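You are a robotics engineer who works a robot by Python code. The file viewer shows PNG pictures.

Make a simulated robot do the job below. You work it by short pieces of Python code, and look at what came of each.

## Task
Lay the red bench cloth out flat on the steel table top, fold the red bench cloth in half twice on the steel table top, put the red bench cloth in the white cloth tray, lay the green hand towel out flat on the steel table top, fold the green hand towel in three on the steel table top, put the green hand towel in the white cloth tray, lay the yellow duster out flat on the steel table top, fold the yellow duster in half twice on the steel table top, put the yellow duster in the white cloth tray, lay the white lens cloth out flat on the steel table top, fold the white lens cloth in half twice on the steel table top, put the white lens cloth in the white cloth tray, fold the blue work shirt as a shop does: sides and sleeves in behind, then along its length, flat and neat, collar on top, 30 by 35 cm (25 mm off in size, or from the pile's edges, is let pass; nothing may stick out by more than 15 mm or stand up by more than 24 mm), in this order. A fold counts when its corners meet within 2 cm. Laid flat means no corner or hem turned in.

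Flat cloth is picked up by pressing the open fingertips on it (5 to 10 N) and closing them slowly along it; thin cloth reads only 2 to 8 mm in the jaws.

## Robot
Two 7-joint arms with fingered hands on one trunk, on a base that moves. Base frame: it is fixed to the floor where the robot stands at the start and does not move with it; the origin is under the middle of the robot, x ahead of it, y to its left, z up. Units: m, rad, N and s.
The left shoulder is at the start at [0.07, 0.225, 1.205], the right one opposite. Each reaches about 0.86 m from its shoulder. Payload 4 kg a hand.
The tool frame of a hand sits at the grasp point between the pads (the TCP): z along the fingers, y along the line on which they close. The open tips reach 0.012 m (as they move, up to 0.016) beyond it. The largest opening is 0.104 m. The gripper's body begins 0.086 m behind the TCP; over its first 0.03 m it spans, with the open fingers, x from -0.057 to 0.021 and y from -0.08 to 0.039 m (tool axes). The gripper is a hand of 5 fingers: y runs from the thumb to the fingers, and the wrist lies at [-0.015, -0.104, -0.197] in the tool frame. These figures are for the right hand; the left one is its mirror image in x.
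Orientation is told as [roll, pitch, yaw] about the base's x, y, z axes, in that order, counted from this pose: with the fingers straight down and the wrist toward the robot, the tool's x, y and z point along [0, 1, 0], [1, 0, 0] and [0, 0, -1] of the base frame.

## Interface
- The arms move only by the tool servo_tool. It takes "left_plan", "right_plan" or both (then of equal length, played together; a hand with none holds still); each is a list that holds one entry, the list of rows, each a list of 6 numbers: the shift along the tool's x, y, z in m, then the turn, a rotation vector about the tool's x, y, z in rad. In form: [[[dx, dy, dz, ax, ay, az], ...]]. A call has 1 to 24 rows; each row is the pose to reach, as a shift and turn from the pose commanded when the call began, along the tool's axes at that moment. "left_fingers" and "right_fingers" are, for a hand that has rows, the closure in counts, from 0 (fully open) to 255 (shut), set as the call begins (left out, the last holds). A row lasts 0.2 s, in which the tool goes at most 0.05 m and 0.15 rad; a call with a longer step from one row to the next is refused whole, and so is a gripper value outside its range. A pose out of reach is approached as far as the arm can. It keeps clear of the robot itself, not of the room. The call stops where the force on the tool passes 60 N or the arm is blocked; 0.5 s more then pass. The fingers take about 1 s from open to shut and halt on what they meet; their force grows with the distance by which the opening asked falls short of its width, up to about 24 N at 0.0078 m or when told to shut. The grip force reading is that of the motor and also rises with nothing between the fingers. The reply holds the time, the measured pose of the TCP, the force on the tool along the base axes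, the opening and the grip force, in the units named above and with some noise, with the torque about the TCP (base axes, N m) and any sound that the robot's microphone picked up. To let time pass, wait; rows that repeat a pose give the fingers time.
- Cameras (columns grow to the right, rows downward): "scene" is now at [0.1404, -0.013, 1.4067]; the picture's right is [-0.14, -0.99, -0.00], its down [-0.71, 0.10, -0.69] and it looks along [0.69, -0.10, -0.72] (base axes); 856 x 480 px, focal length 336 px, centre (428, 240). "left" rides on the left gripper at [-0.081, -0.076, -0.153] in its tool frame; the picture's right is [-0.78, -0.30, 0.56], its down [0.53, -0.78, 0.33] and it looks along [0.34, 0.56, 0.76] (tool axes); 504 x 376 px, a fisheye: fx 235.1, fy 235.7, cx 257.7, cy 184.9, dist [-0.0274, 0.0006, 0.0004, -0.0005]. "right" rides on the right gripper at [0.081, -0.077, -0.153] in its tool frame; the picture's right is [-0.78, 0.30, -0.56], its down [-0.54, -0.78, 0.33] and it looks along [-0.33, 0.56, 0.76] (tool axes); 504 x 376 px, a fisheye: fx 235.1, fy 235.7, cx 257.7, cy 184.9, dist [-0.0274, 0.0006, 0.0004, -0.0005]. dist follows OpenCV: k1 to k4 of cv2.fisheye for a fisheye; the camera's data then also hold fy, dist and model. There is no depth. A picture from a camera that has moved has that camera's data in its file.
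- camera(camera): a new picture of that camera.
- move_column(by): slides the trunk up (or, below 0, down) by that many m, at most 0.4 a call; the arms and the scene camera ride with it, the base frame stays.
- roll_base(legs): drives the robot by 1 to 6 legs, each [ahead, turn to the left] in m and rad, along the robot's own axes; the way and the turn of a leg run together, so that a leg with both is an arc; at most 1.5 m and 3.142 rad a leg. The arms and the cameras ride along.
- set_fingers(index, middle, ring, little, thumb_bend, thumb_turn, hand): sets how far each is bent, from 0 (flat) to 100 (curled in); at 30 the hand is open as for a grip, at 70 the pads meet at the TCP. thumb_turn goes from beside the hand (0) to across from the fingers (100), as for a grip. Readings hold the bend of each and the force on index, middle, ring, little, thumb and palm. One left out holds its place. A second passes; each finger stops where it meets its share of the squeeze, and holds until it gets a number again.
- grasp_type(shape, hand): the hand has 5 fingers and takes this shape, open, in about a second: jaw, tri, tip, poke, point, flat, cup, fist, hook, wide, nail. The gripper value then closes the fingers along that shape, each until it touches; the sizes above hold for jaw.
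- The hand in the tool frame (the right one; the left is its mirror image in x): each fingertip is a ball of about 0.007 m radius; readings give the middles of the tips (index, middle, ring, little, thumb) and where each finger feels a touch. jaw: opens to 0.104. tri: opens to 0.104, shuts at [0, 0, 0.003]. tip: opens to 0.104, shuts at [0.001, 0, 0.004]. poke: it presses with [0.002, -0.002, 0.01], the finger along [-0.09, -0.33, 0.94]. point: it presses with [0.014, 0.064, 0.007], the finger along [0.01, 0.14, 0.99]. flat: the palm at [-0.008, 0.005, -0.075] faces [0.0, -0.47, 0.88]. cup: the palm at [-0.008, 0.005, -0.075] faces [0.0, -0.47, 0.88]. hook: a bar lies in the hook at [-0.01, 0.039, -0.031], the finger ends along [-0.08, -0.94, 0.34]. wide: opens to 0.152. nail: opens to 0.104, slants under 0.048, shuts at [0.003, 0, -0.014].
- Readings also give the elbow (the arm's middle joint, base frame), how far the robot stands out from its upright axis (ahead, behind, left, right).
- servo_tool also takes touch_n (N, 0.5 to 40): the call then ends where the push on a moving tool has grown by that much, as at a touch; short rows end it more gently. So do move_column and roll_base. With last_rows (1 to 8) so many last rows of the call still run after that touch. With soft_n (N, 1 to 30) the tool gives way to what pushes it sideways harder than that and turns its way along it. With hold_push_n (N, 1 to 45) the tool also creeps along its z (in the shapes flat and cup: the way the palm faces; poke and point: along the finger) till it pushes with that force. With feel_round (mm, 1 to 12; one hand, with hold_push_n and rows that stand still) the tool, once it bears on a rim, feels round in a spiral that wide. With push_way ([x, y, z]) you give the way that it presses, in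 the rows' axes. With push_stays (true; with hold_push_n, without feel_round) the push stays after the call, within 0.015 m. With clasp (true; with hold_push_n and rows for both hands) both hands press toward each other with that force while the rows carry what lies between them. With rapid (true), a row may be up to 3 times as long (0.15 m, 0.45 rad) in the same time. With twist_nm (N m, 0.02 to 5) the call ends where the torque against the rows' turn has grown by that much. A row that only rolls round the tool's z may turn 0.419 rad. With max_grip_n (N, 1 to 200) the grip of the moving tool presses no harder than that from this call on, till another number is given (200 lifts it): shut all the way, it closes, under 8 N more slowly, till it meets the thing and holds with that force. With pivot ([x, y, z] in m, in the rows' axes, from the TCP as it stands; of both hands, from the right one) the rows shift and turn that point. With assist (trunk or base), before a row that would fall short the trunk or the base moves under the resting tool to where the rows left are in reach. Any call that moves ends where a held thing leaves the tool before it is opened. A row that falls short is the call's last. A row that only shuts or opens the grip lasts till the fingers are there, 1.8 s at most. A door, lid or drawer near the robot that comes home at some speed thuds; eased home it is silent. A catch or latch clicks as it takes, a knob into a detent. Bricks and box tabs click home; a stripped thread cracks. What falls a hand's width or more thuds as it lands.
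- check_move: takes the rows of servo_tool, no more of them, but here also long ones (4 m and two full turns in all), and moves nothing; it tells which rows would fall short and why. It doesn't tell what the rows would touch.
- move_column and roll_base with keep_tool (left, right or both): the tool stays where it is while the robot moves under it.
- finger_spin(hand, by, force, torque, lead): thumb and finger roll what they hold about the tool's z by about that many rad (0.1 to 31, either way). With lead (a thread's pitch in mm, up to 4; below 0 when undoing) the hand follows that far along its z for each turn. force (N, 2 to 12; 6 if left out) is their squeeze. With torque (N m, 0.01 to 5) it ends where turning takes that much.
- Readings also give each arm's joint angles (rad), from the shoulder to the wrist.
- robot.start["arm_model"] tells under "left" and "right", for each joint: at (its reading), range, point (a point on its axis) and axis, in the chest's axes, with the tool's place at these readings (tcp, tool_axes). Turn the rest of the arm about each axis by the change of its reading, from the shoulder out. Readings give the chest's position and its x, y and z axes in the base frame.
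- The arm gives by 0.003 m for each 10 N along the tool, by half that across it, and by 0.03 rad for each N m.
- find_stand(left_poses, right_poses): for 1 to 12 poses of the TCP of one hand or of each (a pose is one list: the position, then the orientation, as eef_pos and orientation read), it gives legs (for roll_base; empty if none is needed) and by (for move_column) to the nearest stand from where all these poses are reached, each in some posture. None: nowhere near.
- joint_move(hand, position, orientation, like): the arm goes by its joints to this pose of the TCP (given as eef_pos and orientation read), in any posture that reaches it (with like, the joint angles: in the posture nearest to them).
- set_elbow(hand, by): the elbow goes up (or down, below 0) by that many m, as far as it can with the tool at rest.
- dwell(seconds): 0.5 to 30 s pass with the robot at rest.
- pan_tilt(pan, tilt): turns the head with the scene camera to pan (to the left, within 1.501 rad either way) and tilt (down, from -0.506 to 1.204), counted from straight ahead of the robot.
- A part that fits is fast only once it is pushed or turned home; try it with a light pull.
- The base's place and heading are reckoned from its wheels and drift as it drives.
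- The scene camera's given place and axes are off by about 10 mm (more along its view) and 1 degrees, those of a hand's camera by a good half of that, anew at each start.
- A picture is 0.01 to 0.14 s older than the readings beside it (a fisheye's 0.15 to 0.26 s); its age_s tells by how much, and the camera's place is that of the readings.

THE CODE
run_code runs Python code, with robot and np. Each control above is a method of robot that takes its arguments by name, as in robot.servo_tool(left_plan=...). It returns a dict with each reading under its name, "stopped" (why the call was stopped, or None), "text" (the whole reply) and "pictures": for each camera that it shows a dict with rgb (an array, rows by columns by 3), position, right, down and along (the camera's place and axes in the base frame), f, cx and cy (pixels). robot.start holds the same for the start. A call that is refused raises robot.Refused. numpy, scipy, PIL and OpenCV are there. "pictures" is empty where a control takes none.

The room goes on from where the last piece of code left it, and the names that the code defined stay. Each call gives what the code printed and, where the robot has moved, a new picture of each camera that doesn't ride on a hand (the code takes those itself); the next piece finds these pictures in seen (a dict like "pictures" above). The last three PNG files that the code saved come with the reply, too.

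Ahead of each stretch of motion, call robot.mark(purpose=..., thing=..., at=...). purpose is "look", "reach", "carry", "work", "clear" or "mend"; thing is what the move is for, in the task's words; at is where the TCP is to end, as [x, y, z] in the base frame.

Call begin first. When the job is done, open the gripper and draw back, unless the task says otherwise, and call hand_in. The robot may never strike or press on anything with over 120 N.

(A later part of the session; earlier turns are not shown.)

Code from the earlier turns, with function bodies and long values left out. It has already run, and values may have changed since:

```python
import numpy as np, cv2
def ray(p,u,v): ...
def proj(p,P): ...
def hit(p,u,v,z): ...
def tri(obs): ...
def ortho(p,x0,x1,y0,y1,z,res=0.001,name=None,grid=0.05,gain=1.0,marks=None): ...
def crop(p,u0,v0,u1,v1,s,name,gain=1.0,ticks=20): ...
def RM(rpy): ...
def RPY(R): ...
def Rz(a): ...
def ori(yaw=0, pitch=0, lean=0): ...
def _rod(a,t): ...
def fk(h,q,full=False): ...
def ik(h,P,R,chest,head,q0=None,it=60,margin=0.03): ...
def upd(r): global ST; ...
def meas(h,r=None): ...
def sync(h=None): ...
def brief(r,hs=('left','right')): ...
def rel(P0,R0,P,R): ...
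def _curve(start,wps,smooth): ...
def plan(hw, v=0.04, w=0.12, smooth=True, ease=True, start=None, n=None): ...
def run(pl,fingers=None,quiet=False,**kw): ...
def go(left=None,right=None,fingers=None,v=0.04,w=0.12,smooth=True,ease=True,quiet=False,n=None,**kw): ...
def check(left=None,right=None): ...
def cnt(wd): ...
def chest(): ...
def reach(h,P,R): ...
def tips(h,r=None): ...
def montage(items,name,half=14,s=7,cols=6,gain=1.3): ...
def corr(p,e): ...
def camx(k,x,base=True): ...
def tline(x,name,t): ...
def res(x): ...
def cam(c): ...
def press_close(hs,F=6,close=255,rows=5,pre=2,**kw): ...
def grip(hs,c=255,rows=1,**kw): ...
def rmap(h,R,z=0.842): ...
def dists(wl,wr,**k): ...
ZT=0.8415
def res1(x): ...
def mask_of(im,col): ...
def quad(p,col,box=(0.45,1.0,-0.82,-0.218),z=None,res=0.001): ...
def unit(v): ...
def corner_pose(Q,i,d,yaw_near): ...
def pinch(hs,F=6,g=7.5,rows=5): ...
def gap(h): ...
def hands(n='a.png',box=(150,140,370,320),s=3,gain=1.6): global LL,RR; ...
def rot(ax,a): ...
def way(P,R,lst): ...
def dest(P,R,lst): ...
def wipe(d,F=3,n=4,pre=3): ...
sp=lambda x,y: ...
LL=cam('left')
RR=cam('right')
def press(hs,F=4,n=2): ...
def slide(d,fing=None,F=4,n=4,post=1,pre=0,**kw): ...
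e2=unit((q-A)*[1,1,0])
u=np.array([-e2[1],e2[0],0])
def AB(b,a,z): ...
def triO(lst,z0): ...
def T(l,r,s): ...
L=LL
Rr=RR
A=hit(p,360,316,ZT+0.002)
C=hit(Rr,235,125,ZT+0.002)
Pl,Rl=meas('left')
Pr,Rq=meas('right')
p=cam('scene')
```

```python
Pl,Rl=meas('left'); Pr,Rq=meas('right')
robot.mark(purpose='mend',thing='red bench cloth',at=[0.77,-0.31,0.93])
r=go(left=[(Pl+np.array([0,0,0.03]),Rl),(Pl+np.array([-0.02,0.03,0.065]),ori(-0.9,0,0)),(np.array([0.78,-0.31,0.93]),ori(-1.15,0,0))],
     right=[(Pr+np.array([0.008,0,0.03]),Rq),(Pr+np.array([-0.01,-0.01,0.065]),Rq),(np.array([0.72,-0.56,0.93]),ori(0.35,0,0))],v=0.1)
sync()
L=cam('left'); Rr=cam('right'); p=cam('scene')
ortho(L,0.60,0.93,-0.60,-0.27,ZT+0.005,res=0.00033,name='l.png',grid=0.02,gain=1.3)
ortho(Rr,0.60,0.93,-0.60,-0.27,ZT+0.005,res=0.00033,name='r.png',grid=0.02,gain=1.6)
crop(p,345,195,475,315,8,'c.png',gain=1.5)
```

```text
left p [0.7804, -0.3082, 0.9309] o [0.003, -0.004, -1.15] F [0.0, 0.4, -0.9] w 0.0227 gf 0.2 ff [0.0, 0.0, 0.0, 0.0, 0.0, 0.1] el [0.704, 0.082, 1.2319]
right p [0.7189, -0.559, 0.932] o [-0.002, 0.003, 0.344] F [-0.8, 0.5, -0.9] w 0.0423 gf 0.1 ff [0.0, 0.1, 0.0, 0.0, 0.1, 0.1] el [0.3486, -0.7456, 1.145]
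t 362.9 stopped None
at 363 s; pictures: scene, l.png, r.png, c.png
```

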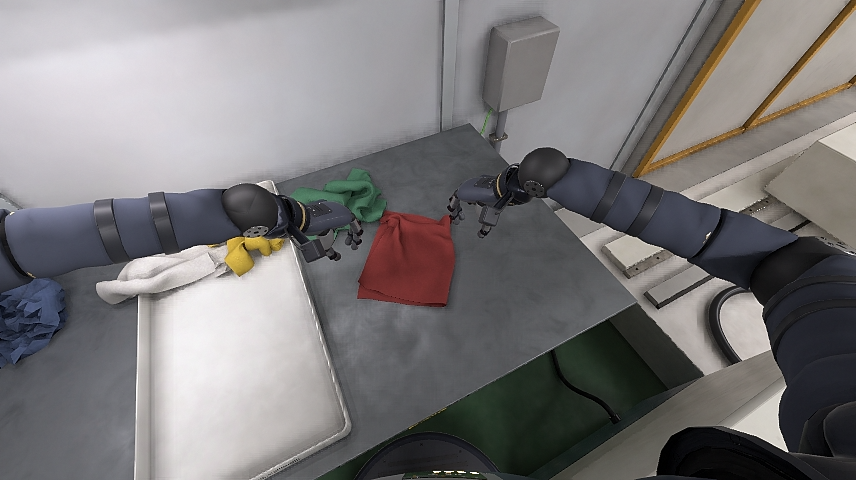

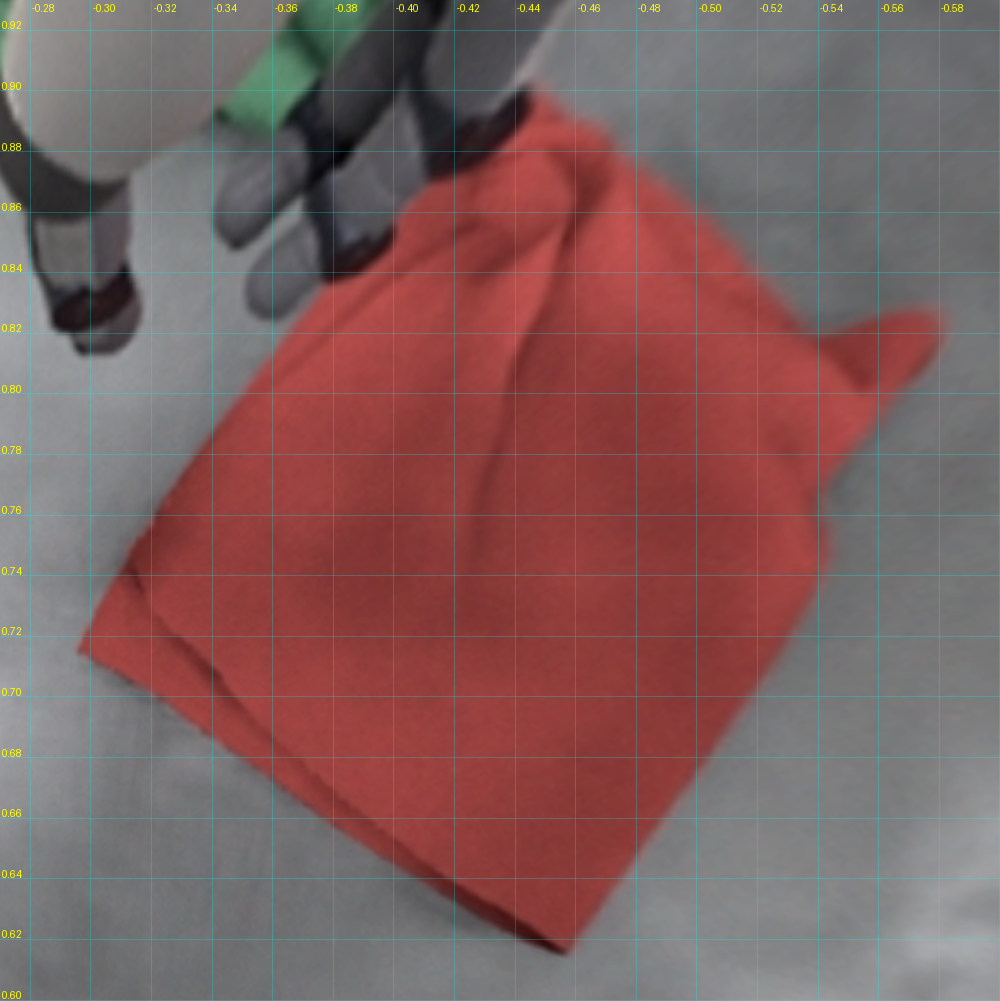

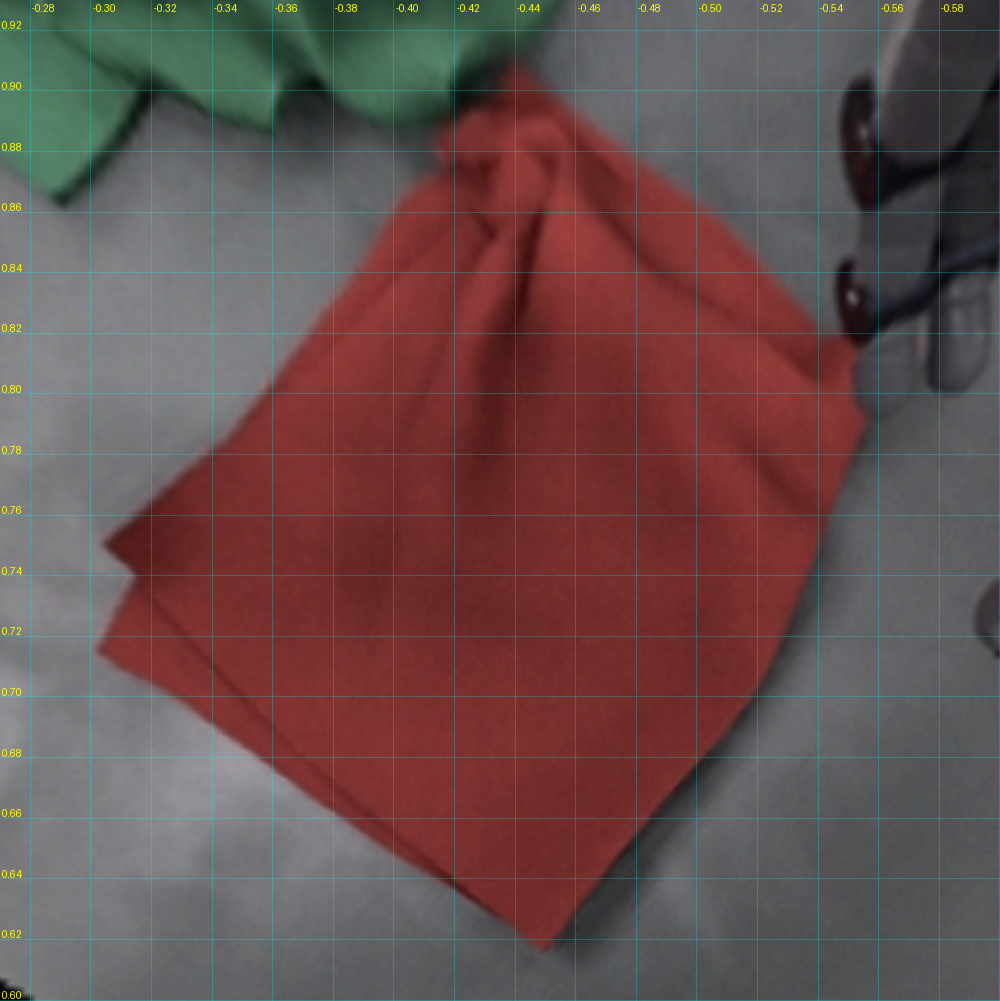

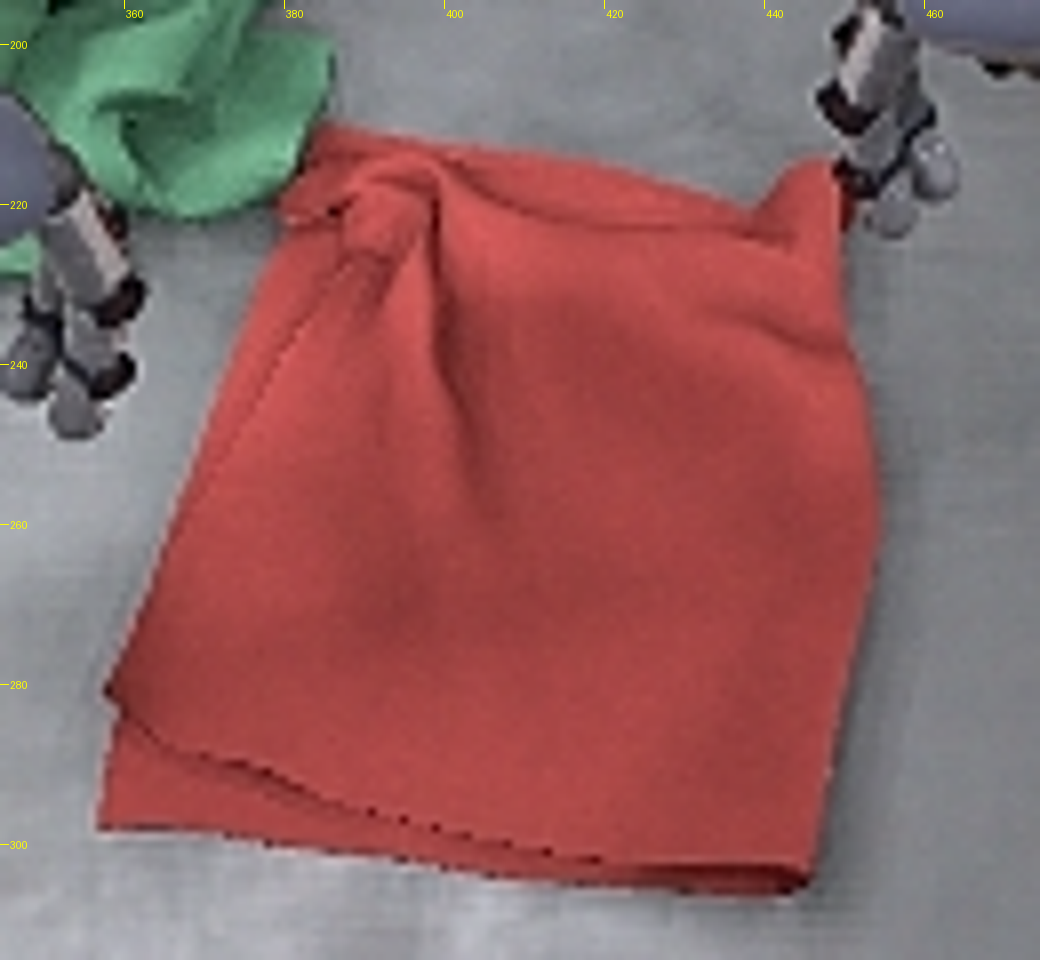

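```python
z0=ZT+0.005
Dp,_=T((0.743,-0.312),(0.75,-0.304),(357.5,280.5)); print('D',Dp,_)
print('B',T(None,(0.882,-0.414),(379,221)))
yaw=-1.45; Rl=ori(yaw,0,0); y=np.array([np.cos(yaw),np.sin(yaw),0]); x=np.array([-y[1],y[0],0])
P=Dp+0.017*np.array([0.04,-1,0])-0.0015*x; P[2]=0.857
robot.mark(purpose='mend',thing='red bench cloth',at=list(P))
r=go(left=[(P+np.array([0,0.003,0.03]),Rl),(P,Rl)],fingers={'left':cnt(0.046)},v=0.1)
sync(); print(tips('left')[[0,1,4]])
L=cam('left'); crop(L,200,160,340,300,6,'l.png',gain=1.4)
Rr=cam('right'); uv=proj(Rr,Dp); crop(Rr,int(uv[0])-50,max(0,int(uv[1])-50),int(uv[0])+50,int(uv[1])+50,8,'r.png',gain=1.7)
```

```text
D [ 0.7436 -0.3115  0.8566] [0.0039, 0.0013, 0.0029]
B (array([ 0.8846, -0.4135,  0.8451]), [0.0008, 0.0008])
left p [0.74, -0.3285, 0.8555] o [-0.005, 0.006, -1.455] F [0.2, 0.0, -0.1] w 0.0454 gf 0.1 ff [0.2, 0.0, 0.0, 0.0, 0.0, 0.0] el [0.7136, 0.046, 1.205]
t 364.4 stopped None 
[[ 0.7341 -0.3595  0.8507]
 [ 0.7521 -0.3571  0.8521]
 [ 0.7365 -0.2975  0.8531]]
at 364 s; pictures: scene, l.png, r.png
```

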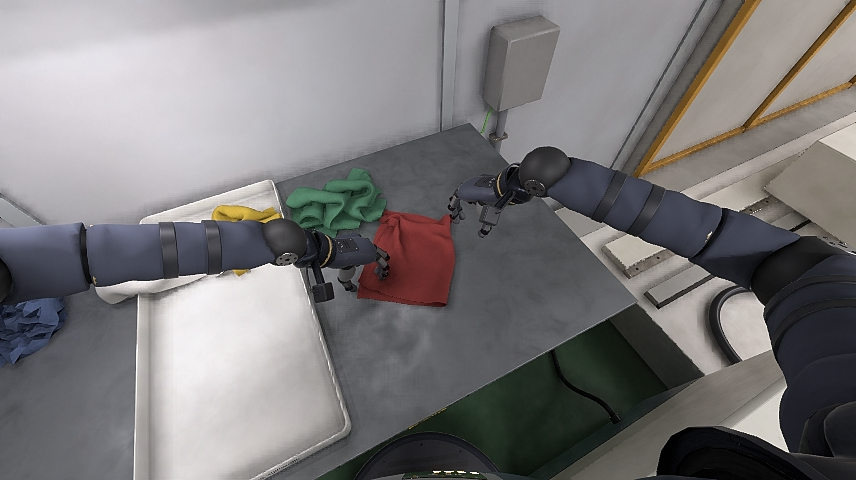

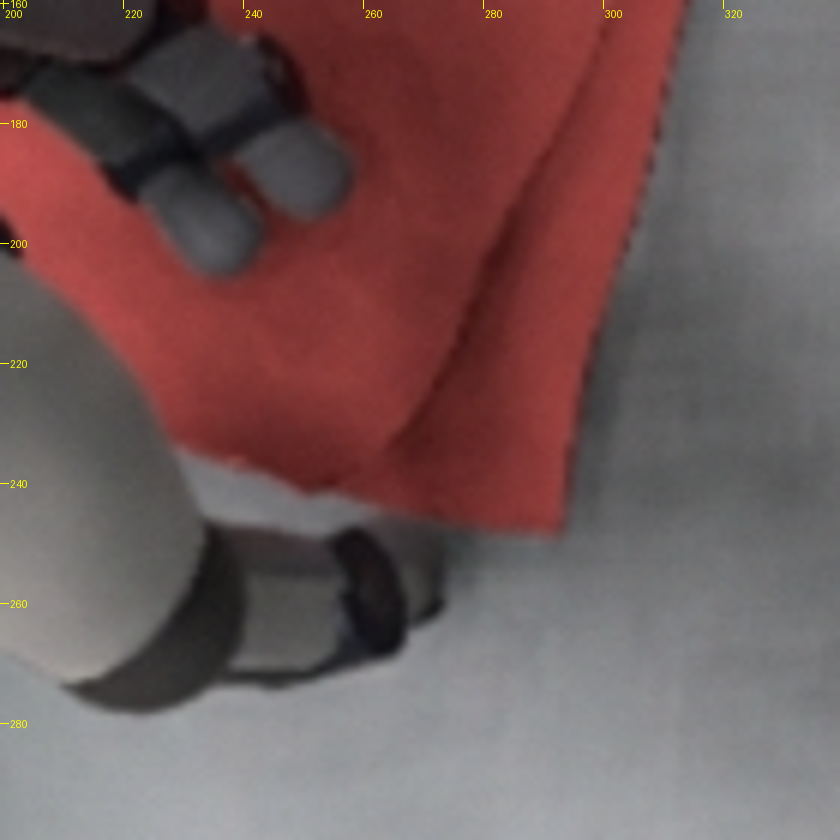

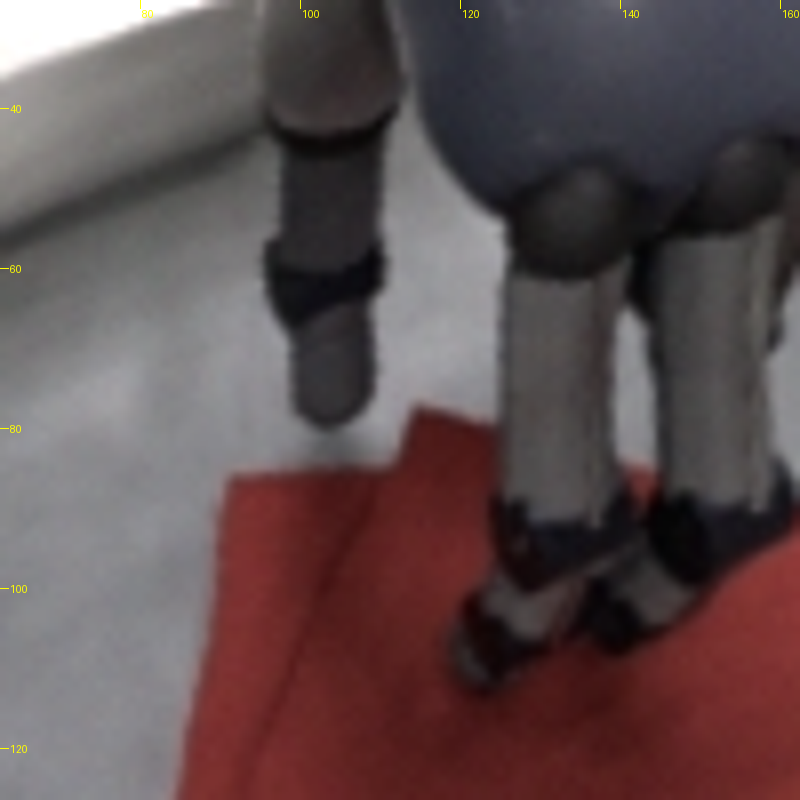

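```python
P=np.array([0.7445,-0.329,0.8568]); Rl=ori(-1.45,-0.06,0)
r=go(left=[(P,Rl)],n=1,quiet=True)
r=grip(['left'],255,rows=8,max_grip_n=6); sync(); print(gap('left'),tips('left')[[0,1,4]])
L=cam('left'); crop(L,200,160,340,300,6,'l.png',gain=1.4)
Rr=cam('right'); crop(Rr,60,30,160,130,8,'r.png',gain=1.7)
```

```text
left p [0.745, -0.3302, 0.8574] o [-0.001, -0.063, -1.448] F [-0.6, -0.1, 0.5] w 0.0002 gf 6.1 ff [0.0, 0.0, 0.0, 0.0, 0.1, 0.1] el [0.7095, 0.0554, 1.2017]
t 368.7 stopped None 
[0.01, 0.0118] [[ 0.7364 -0.3302  0.8539]
 [ 0.755  -0.3319  0.8533]
 [ 0.7452 -0.3253  0.854 ]]
at 369 s; pictures: scene, l.png, r.png
```

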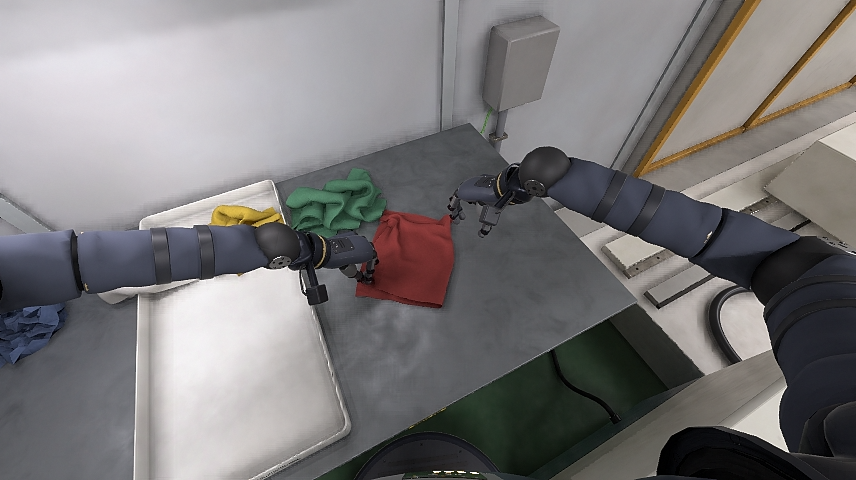

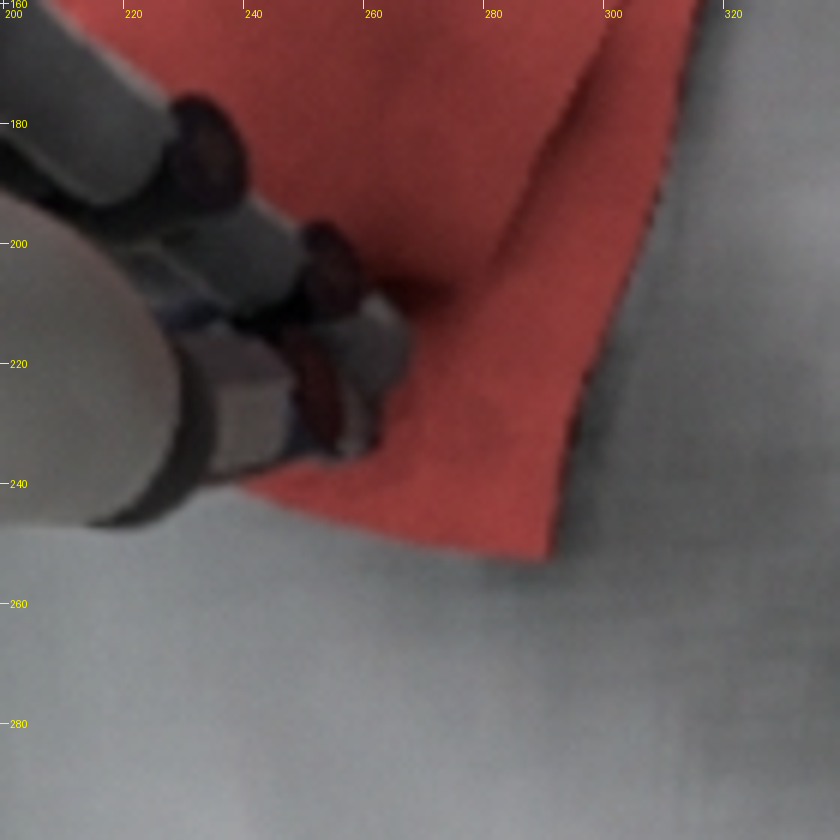

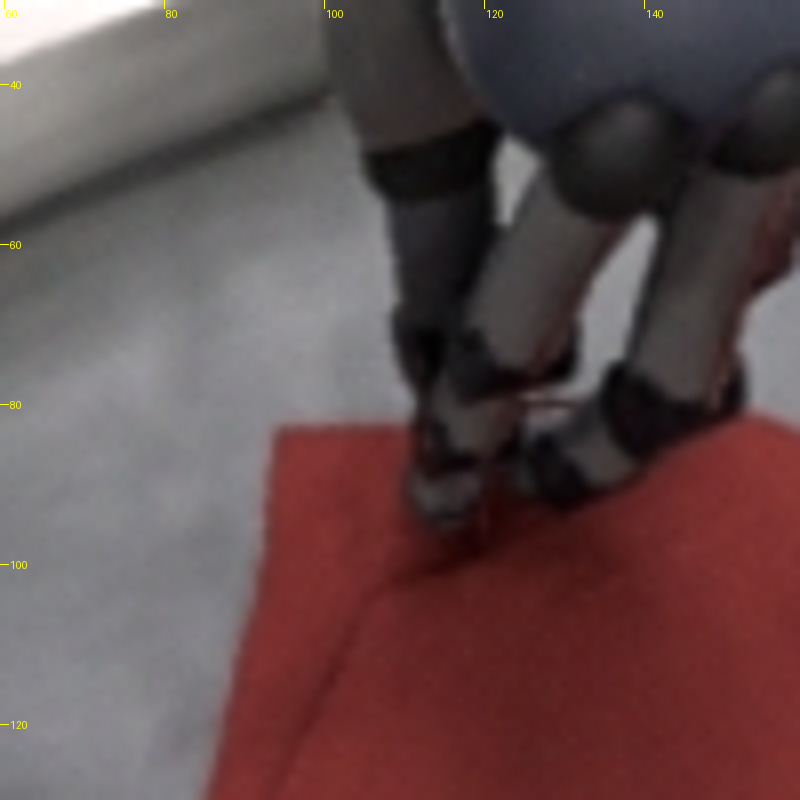

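```python
Rl=ori(-1.45,0,0)
r=go(left=[(np.array([0.746,-0.340,0.878]),Rl)],fingers={'left':cnt(0.036)},v=0.06); sync()
L=cam('left'); ortho(L,0.68,0.82,-0.41,-0.27,ZT+0.004,res=0.00015,name='l.png',grid=0.02,gain=1.4)
Rr=cam('right'); crop(Rr,60,40,160,140,8,'r.png',gain=1.7)
```

```text
left p [0.7462, -0.3412, 0.878] o [0.005, 0.003, -1.447] F [0.0, -0.2, -0.4] w 0.0206 gf 0.0 ff [0.0, 0.0, 0.0, 0.0, 0.0, 0.0] el [0.7167, 0.0382, 1.2201]
t 369.4 stopped None
at 370 s; pictures: scene, l.png, r.png
```

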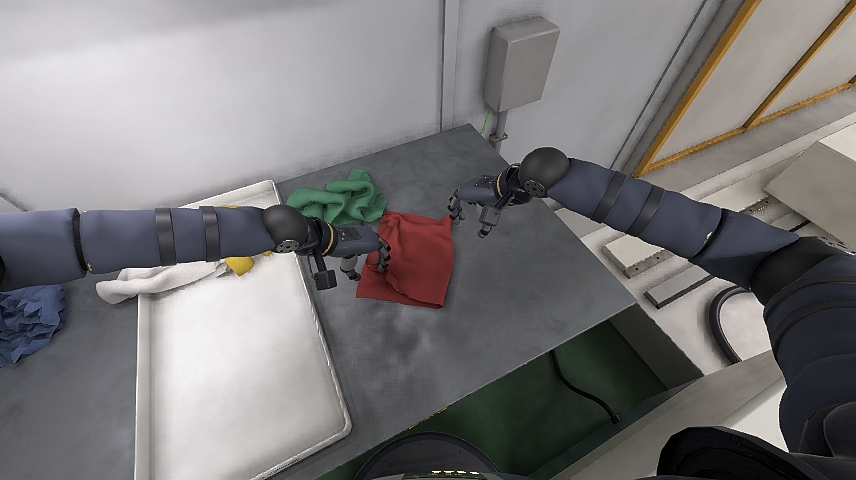

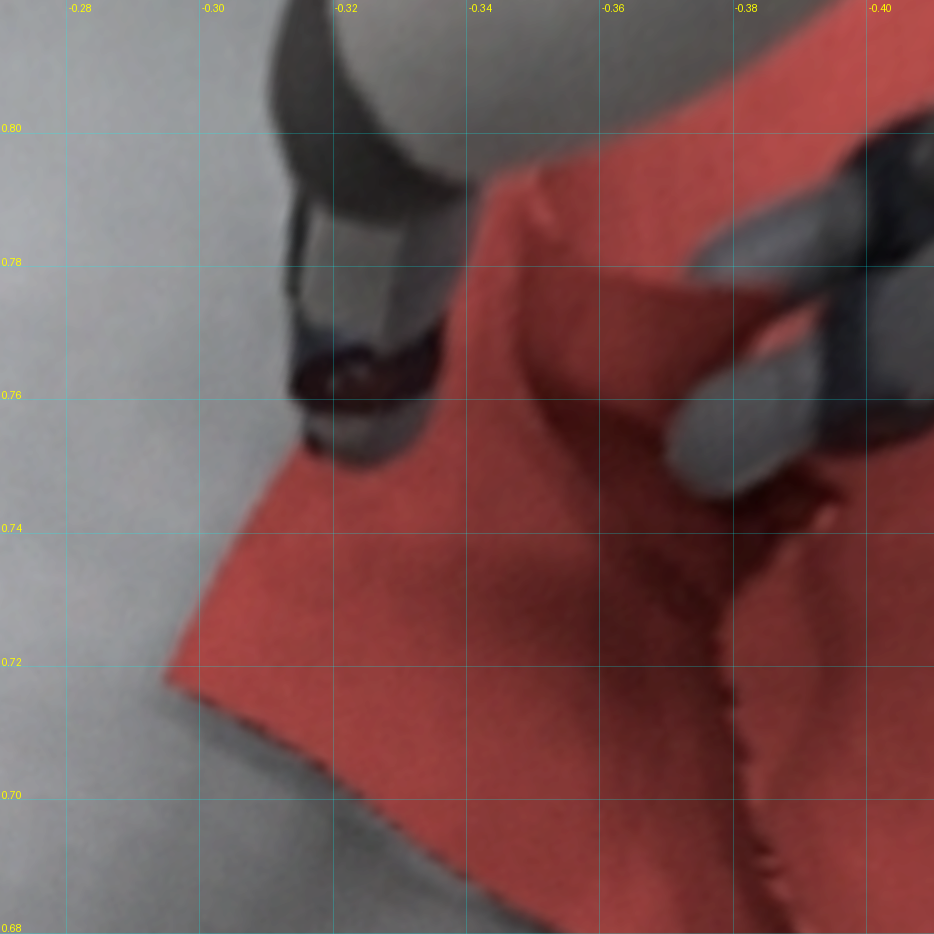

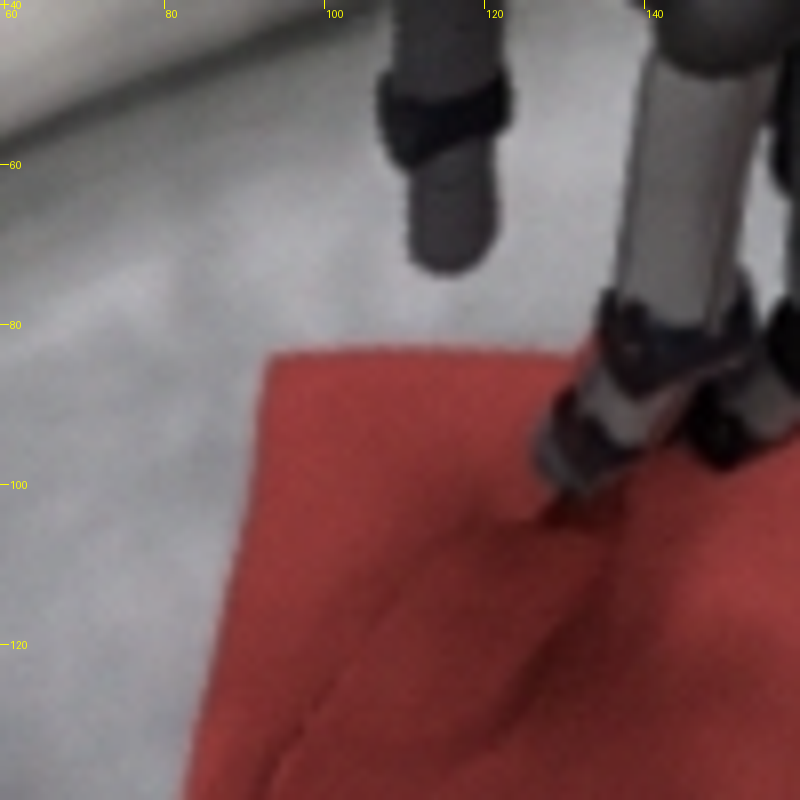

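```python
L=cam('left'); crop(L,200,130,340,270,7,'l.png',gain=1.9)
p=cam('scene'); crop(p,340,230,420,310,10,'c.png',gain=1.7)
print(tips('left')[[0,1,4]],[proj(L,t) for t in tips('left')[[0,1,4]]])
```

```text
[[ 0.74   -0.3615  0.8744]
 [ 0.7576 -0.3608  0.8745]
 [ 0.7436 -0.3219  0.8752]] [array([253.0709, 196.9996]), array([237.9628, 205.5889]), array([258.2524, 240.1182])]
at 370 s; pictures: l.png, c.png
```

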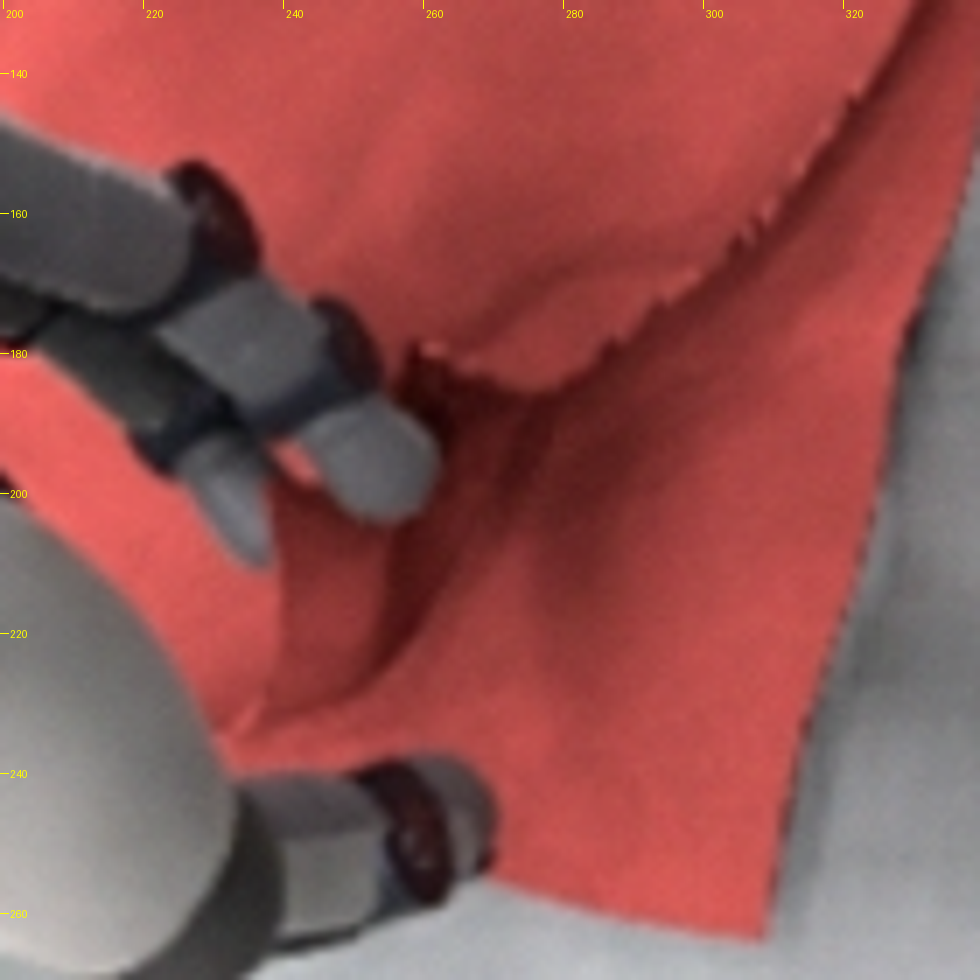

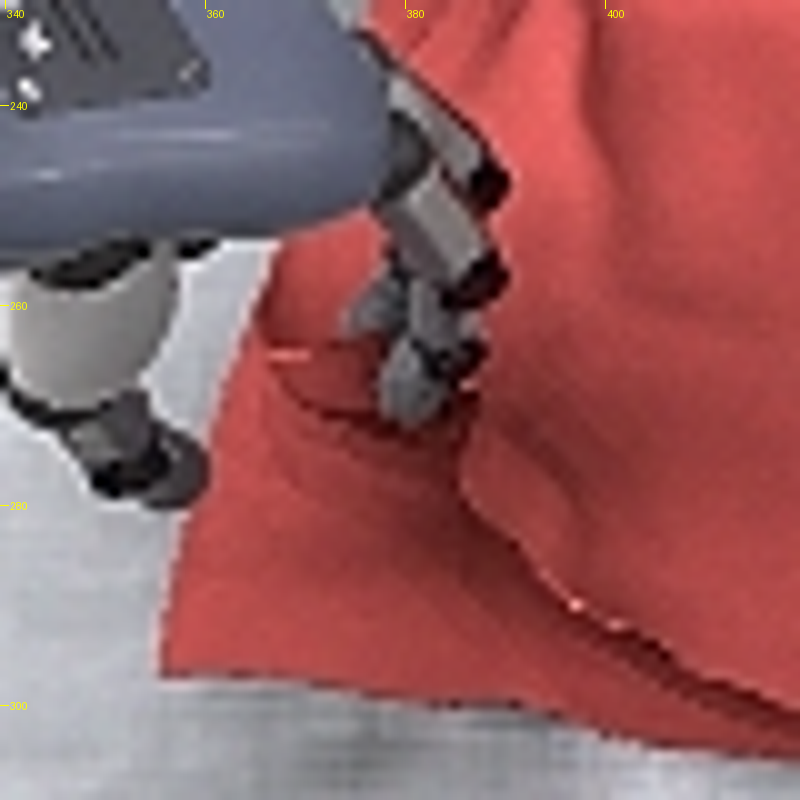

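```python
r=go(left=[(np.array([0.748,-0.352,0.874]),Rl)],fingers={'left':255},n=2,quiet=True,max_grip_n=6)
r=grip(['left'],255,rows=5,max_grip_n=6); sync(); print(gap('left'))
robot.mark(purpose='mend',thing='red bench cloth',at=[0.75,-0.38,0.96])
r=go(left=[(np.array([0.75,-0.38,0.96]),ori(-1.3,-0.1,0))],v=0.07); sync(); print(gap('left'))
L=cam('left'); crop(L,200,130,340,270,6,'l.png',gain=1.6)
p=cam('scene'); crop(p,320,190,480,330,6,'c.png',gain=1.5)
```

```text
left p [0.7476, -0.351, 0.8733] o [-0.002, -0.002, -1.447] F [-0.1, 0.3, 0.4] w 0.0001 gf 6.5 ff [0.1, 0.0, 0.1, 0.0, 0.1, 0.1] el [0.7208, 0.026, 1.2125]
t 372.4 stopped None 
[0.0098, 0.0121]
left p [0.7501, -0.3827, 0.9607] o [-0.005, -0.102, -1.302] F [-0.2, -0.2, -0.7] w 0.0001 gf 6.7 ff [0.0, 0.1, 0.1, 0.1, 0.1, 0.0] el [0.7198, 0.0422, 1.2328]
t 373.6 stopped None 
[0.0086, 0.0119]
at 374 s; pictures: scene, l.png, c.png
```

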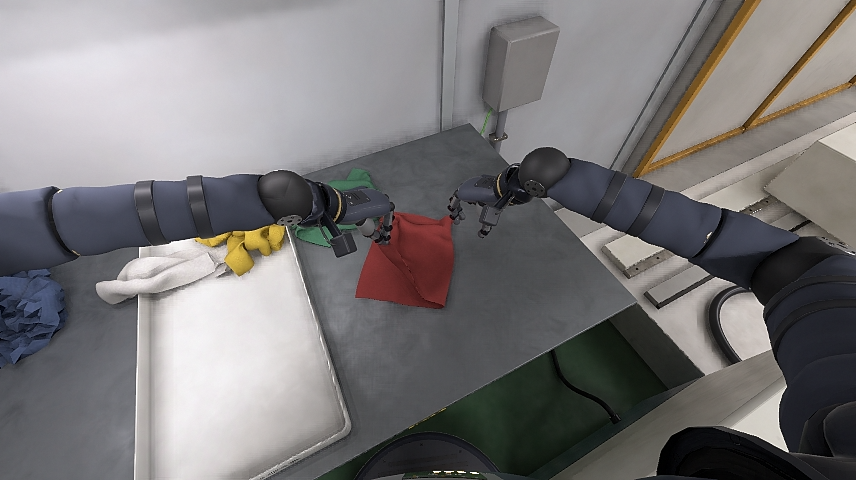

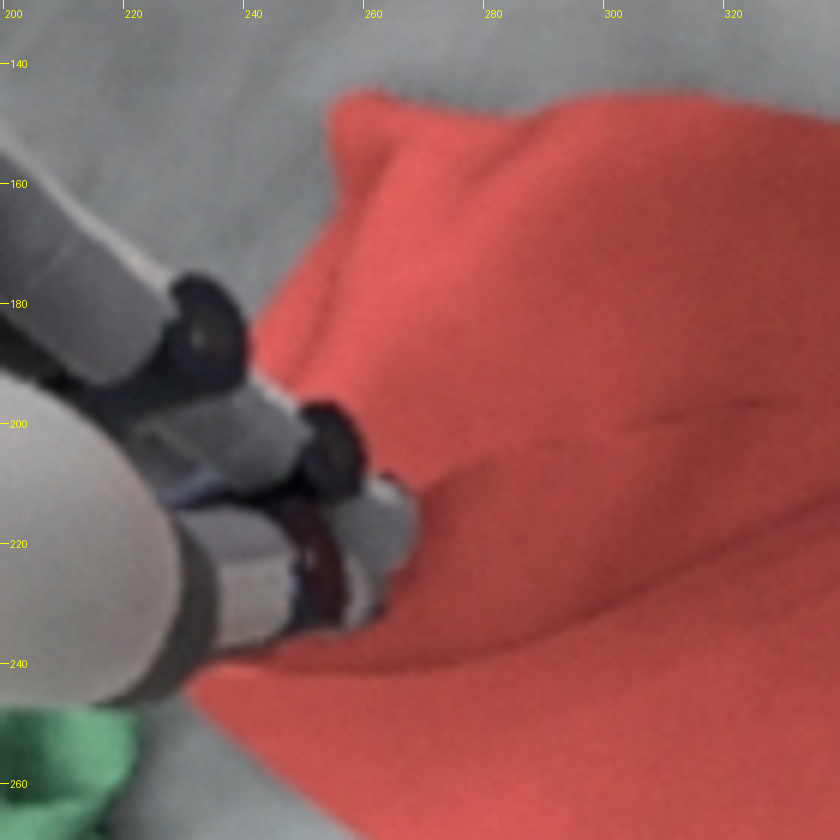

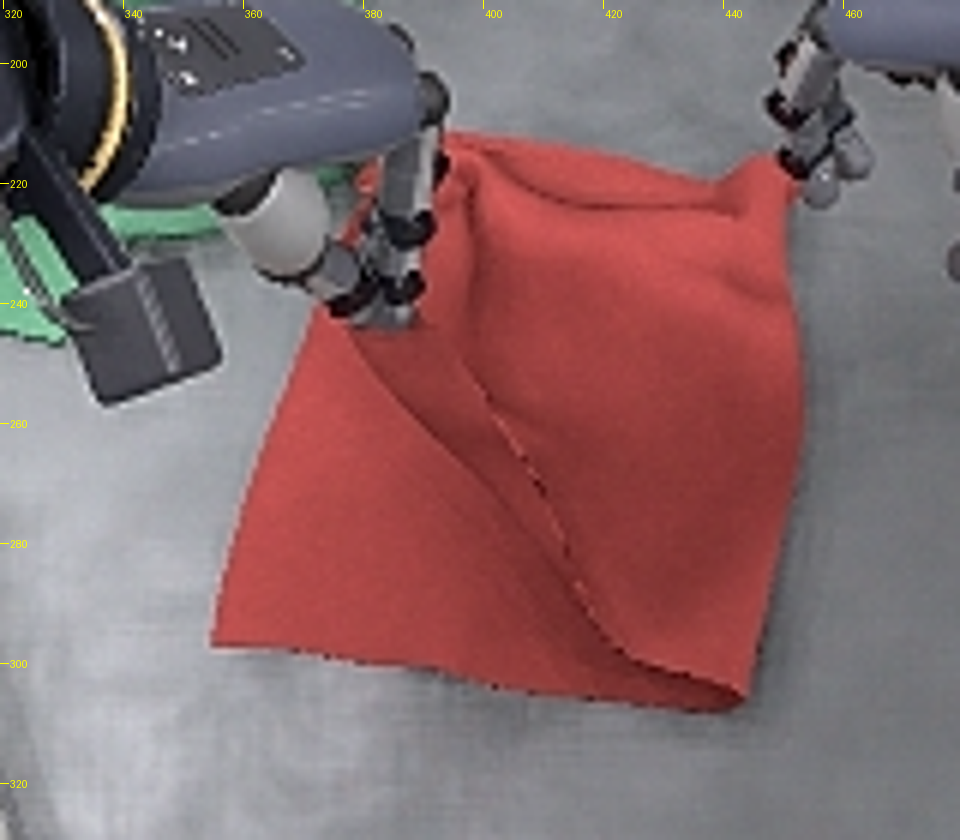

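```python
Rr=cam('right'); crop(Rr,40,0,280,240,4,'r.png',gain=1.7)
```

```text
at 374 s; pictures: r.png
```

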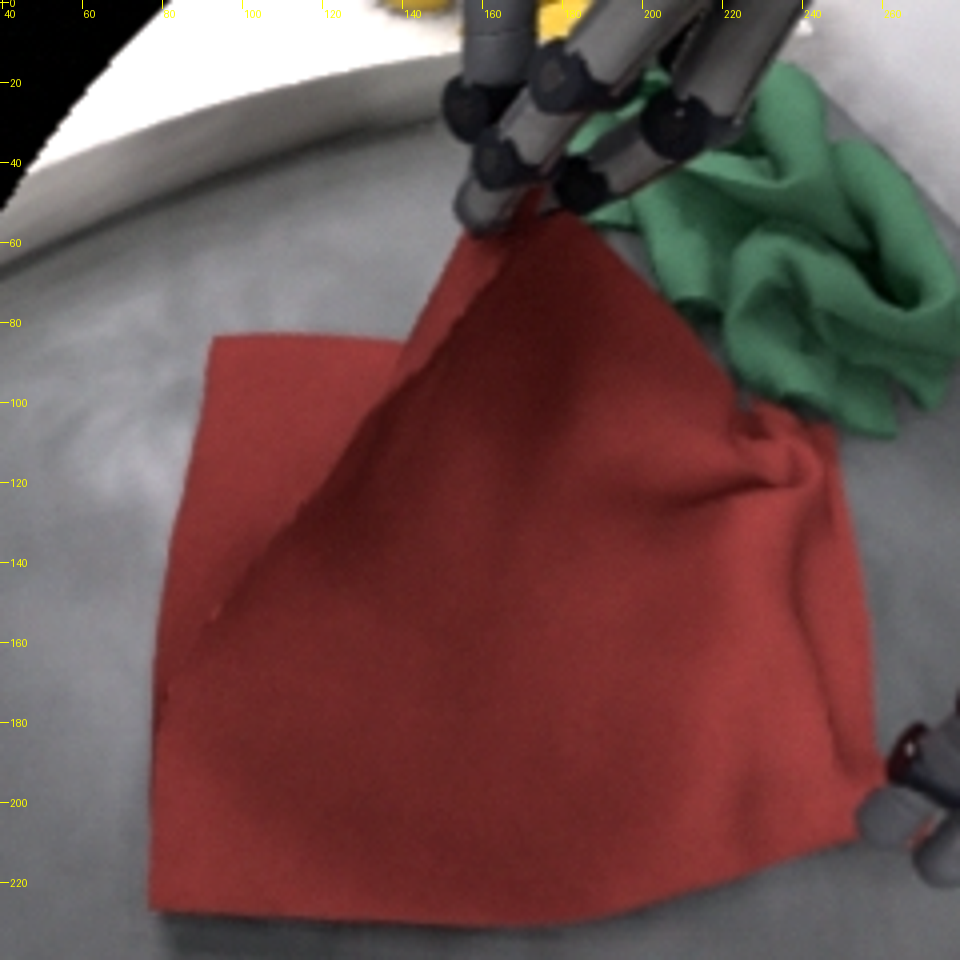

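```python
wl=[(np.array([0.73,-0.41,1.05]),ori(-1.15,-0.25,0)),(np.array([0.73,-0.43,1.17]),ori(-1.05,-0.5,0))]
wr=[(np.array([0.70,-0.61,0.96]),ori(0.4,-0.1,0)),(np.array([0.68,-0.64,0.98]),ori(0.5,-0.3,0))]
r=check(left=wl,right=wr); print(r['text'][:300])
if 'every row is in reach' in r['text']:
    robot.mark(purpose='mend',thing='red bench cloth',at=[0.73,-0.43,1.17])
    r=go(left=wl,right=wr,v=0.06); sync(); print(gap('left'))
    Rr=cam('right'); crop(Rr,0,0,400,300,3,'r.png',gain=1.7)
    p=cam('scene'); crop(p,300,120,540,360,4,'c.png',gain=1.5)
```

```text
every row is in reach
left fingertips at the last pose, as now bent (base frame): [[0.723, -0.434, 1.167], [0.74, -0.428, 1.167], [0.734, -0.385, 1.226], [0.743, -0.377, 1.23], [0.729, -0.428, 1.165]]
right fingertips at the last pose, as now bent (base frame): [[0.702, -0.618, 0.984], [0.71, -0.633, 0.984], [0.673, -0.672, 1.03], [0.676, -0.683, 1.036], [0.658, -0.652, 0.968]]
every row is in reach
left fingertips at the last pose, as now bent (base frame): [[0.723, -0.434, 1.167], [0.74, -0.428, 1.167], [0.734, -0.385, 1.226], [0.743, -0.377, 1.23], [0.729, -0.428, 1.165]]
right fingertips at the last pose, as now bent (base frame): [[0.702, -0.618, 0.984], [0.71, -0.633
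left p [0.7323, -0.4296, 1.1722] o [0.003, -0.495, -1.049] F [0.1, -0.7, 0.0] w 0.0001 gf 6.5 ff [0.0, 0.0, 0.0, 0.0, 0.0, 0.0] el [0.7244, 0.0394, 1.26]
right p [0.6824, -0.6405, 0.9776] o [0.0, -0.302, 0.498] F [0.8, 0.4, -0.2] w 0.0423 gf 0.0 ff [0.0, 0.0, 0.1, 0.0, 0.0, 0.0] el [0.2495, -0.7802, 1.188]
t 376.0 stopped None 
[0.0086, 0.0115]
at 378 s; pictures: scene, r.png, c.png
```

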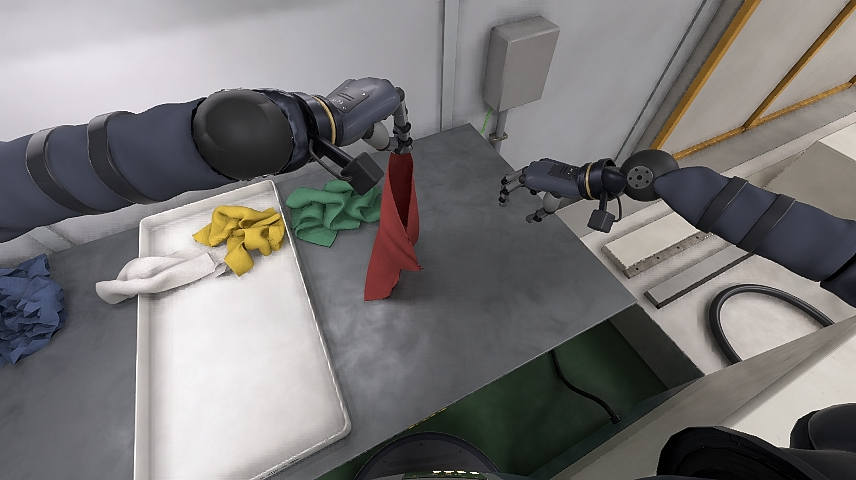

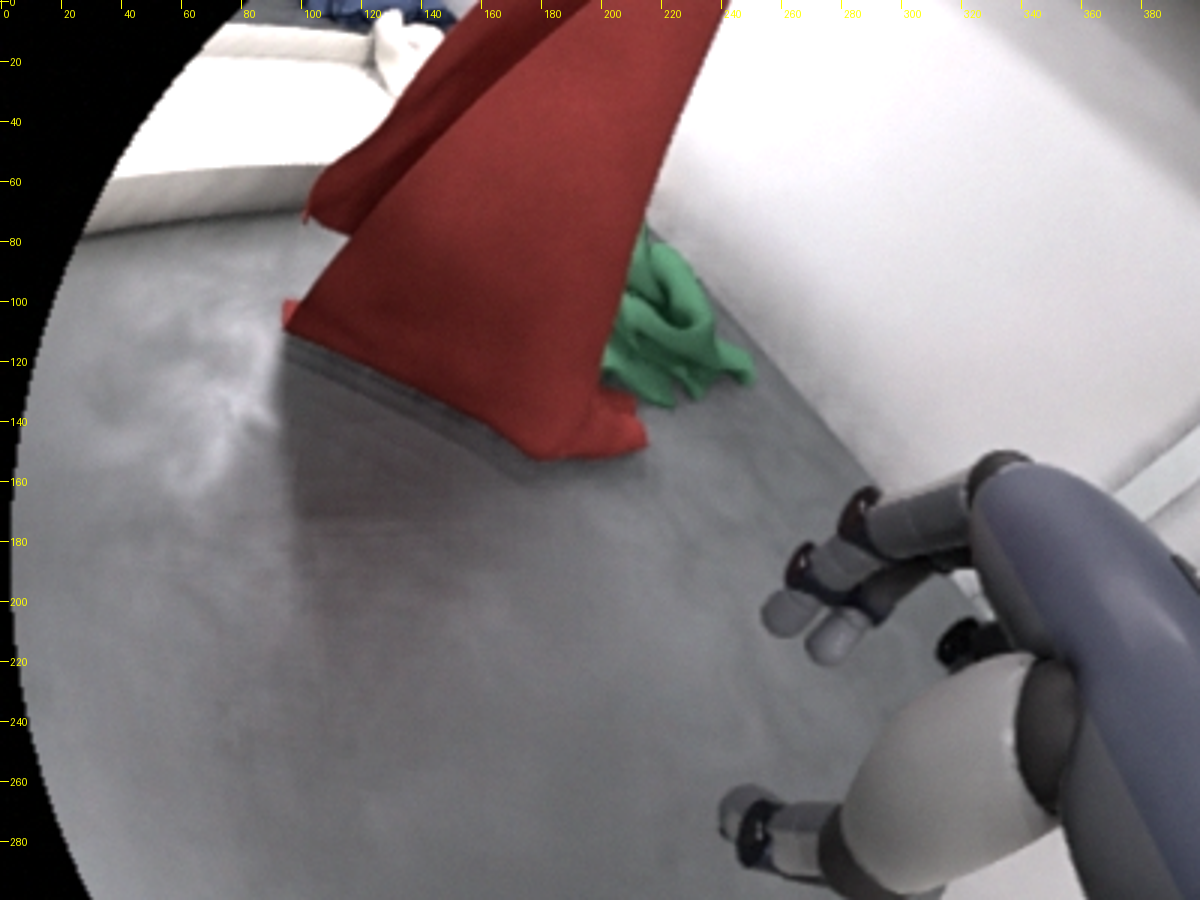

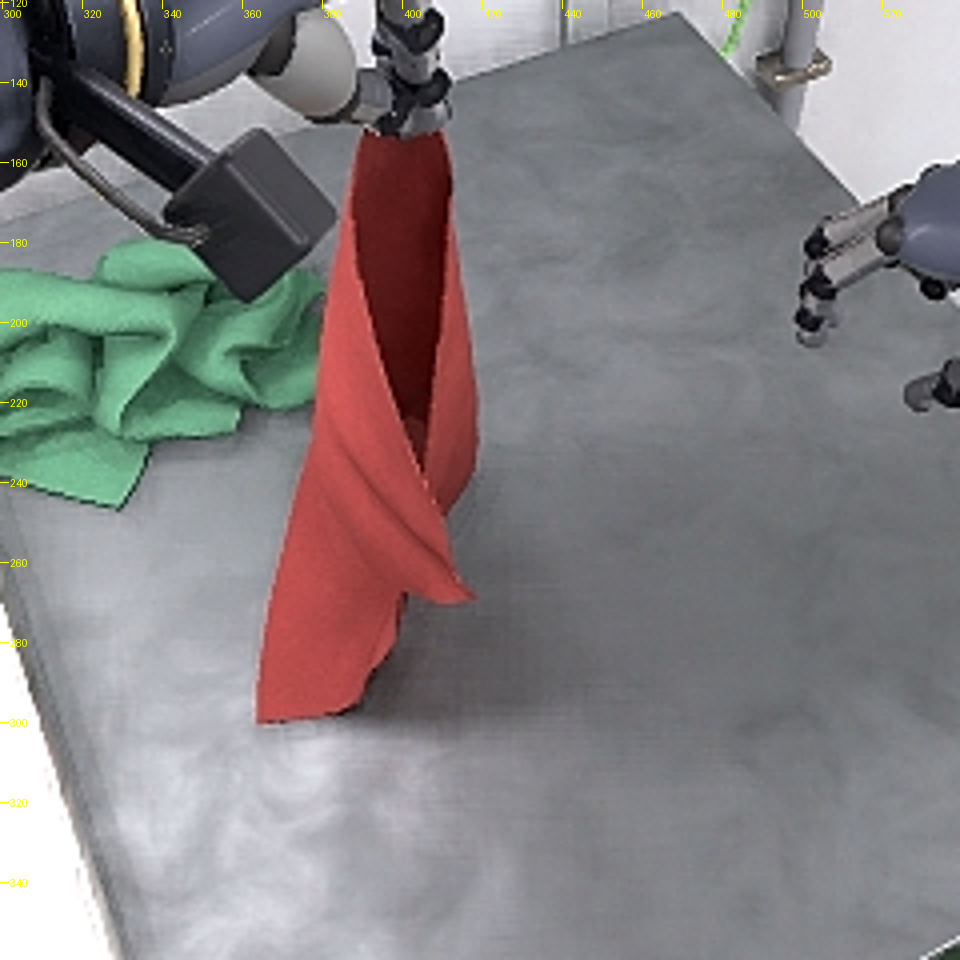

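```python
Rr=cam('right'); p=cam('scene'); L=cam('left')
crop(Rr,80,10,180,110,8,'r.png',gain=1.8)
crop(p,370,200,450,290,9,'c.png',gain=1.6)
Bp,res=tri([(Rr,101,72),(p,418,269)]); print(Bp,res,proj(L,Bp))
uv=proj(L,Bp); crop(L,int(uv[0])-90,int(uv[1])-70,int(uv[0])+50,int(uv[1])+70,6,'l.png',gain=1.5)
```

```text
[ 0.65   -0.4104  0.9664] [0.0027, 0.0027] [398.1532 317.2868]
at 378 s; pictures: r.png, c.png, l.png
```

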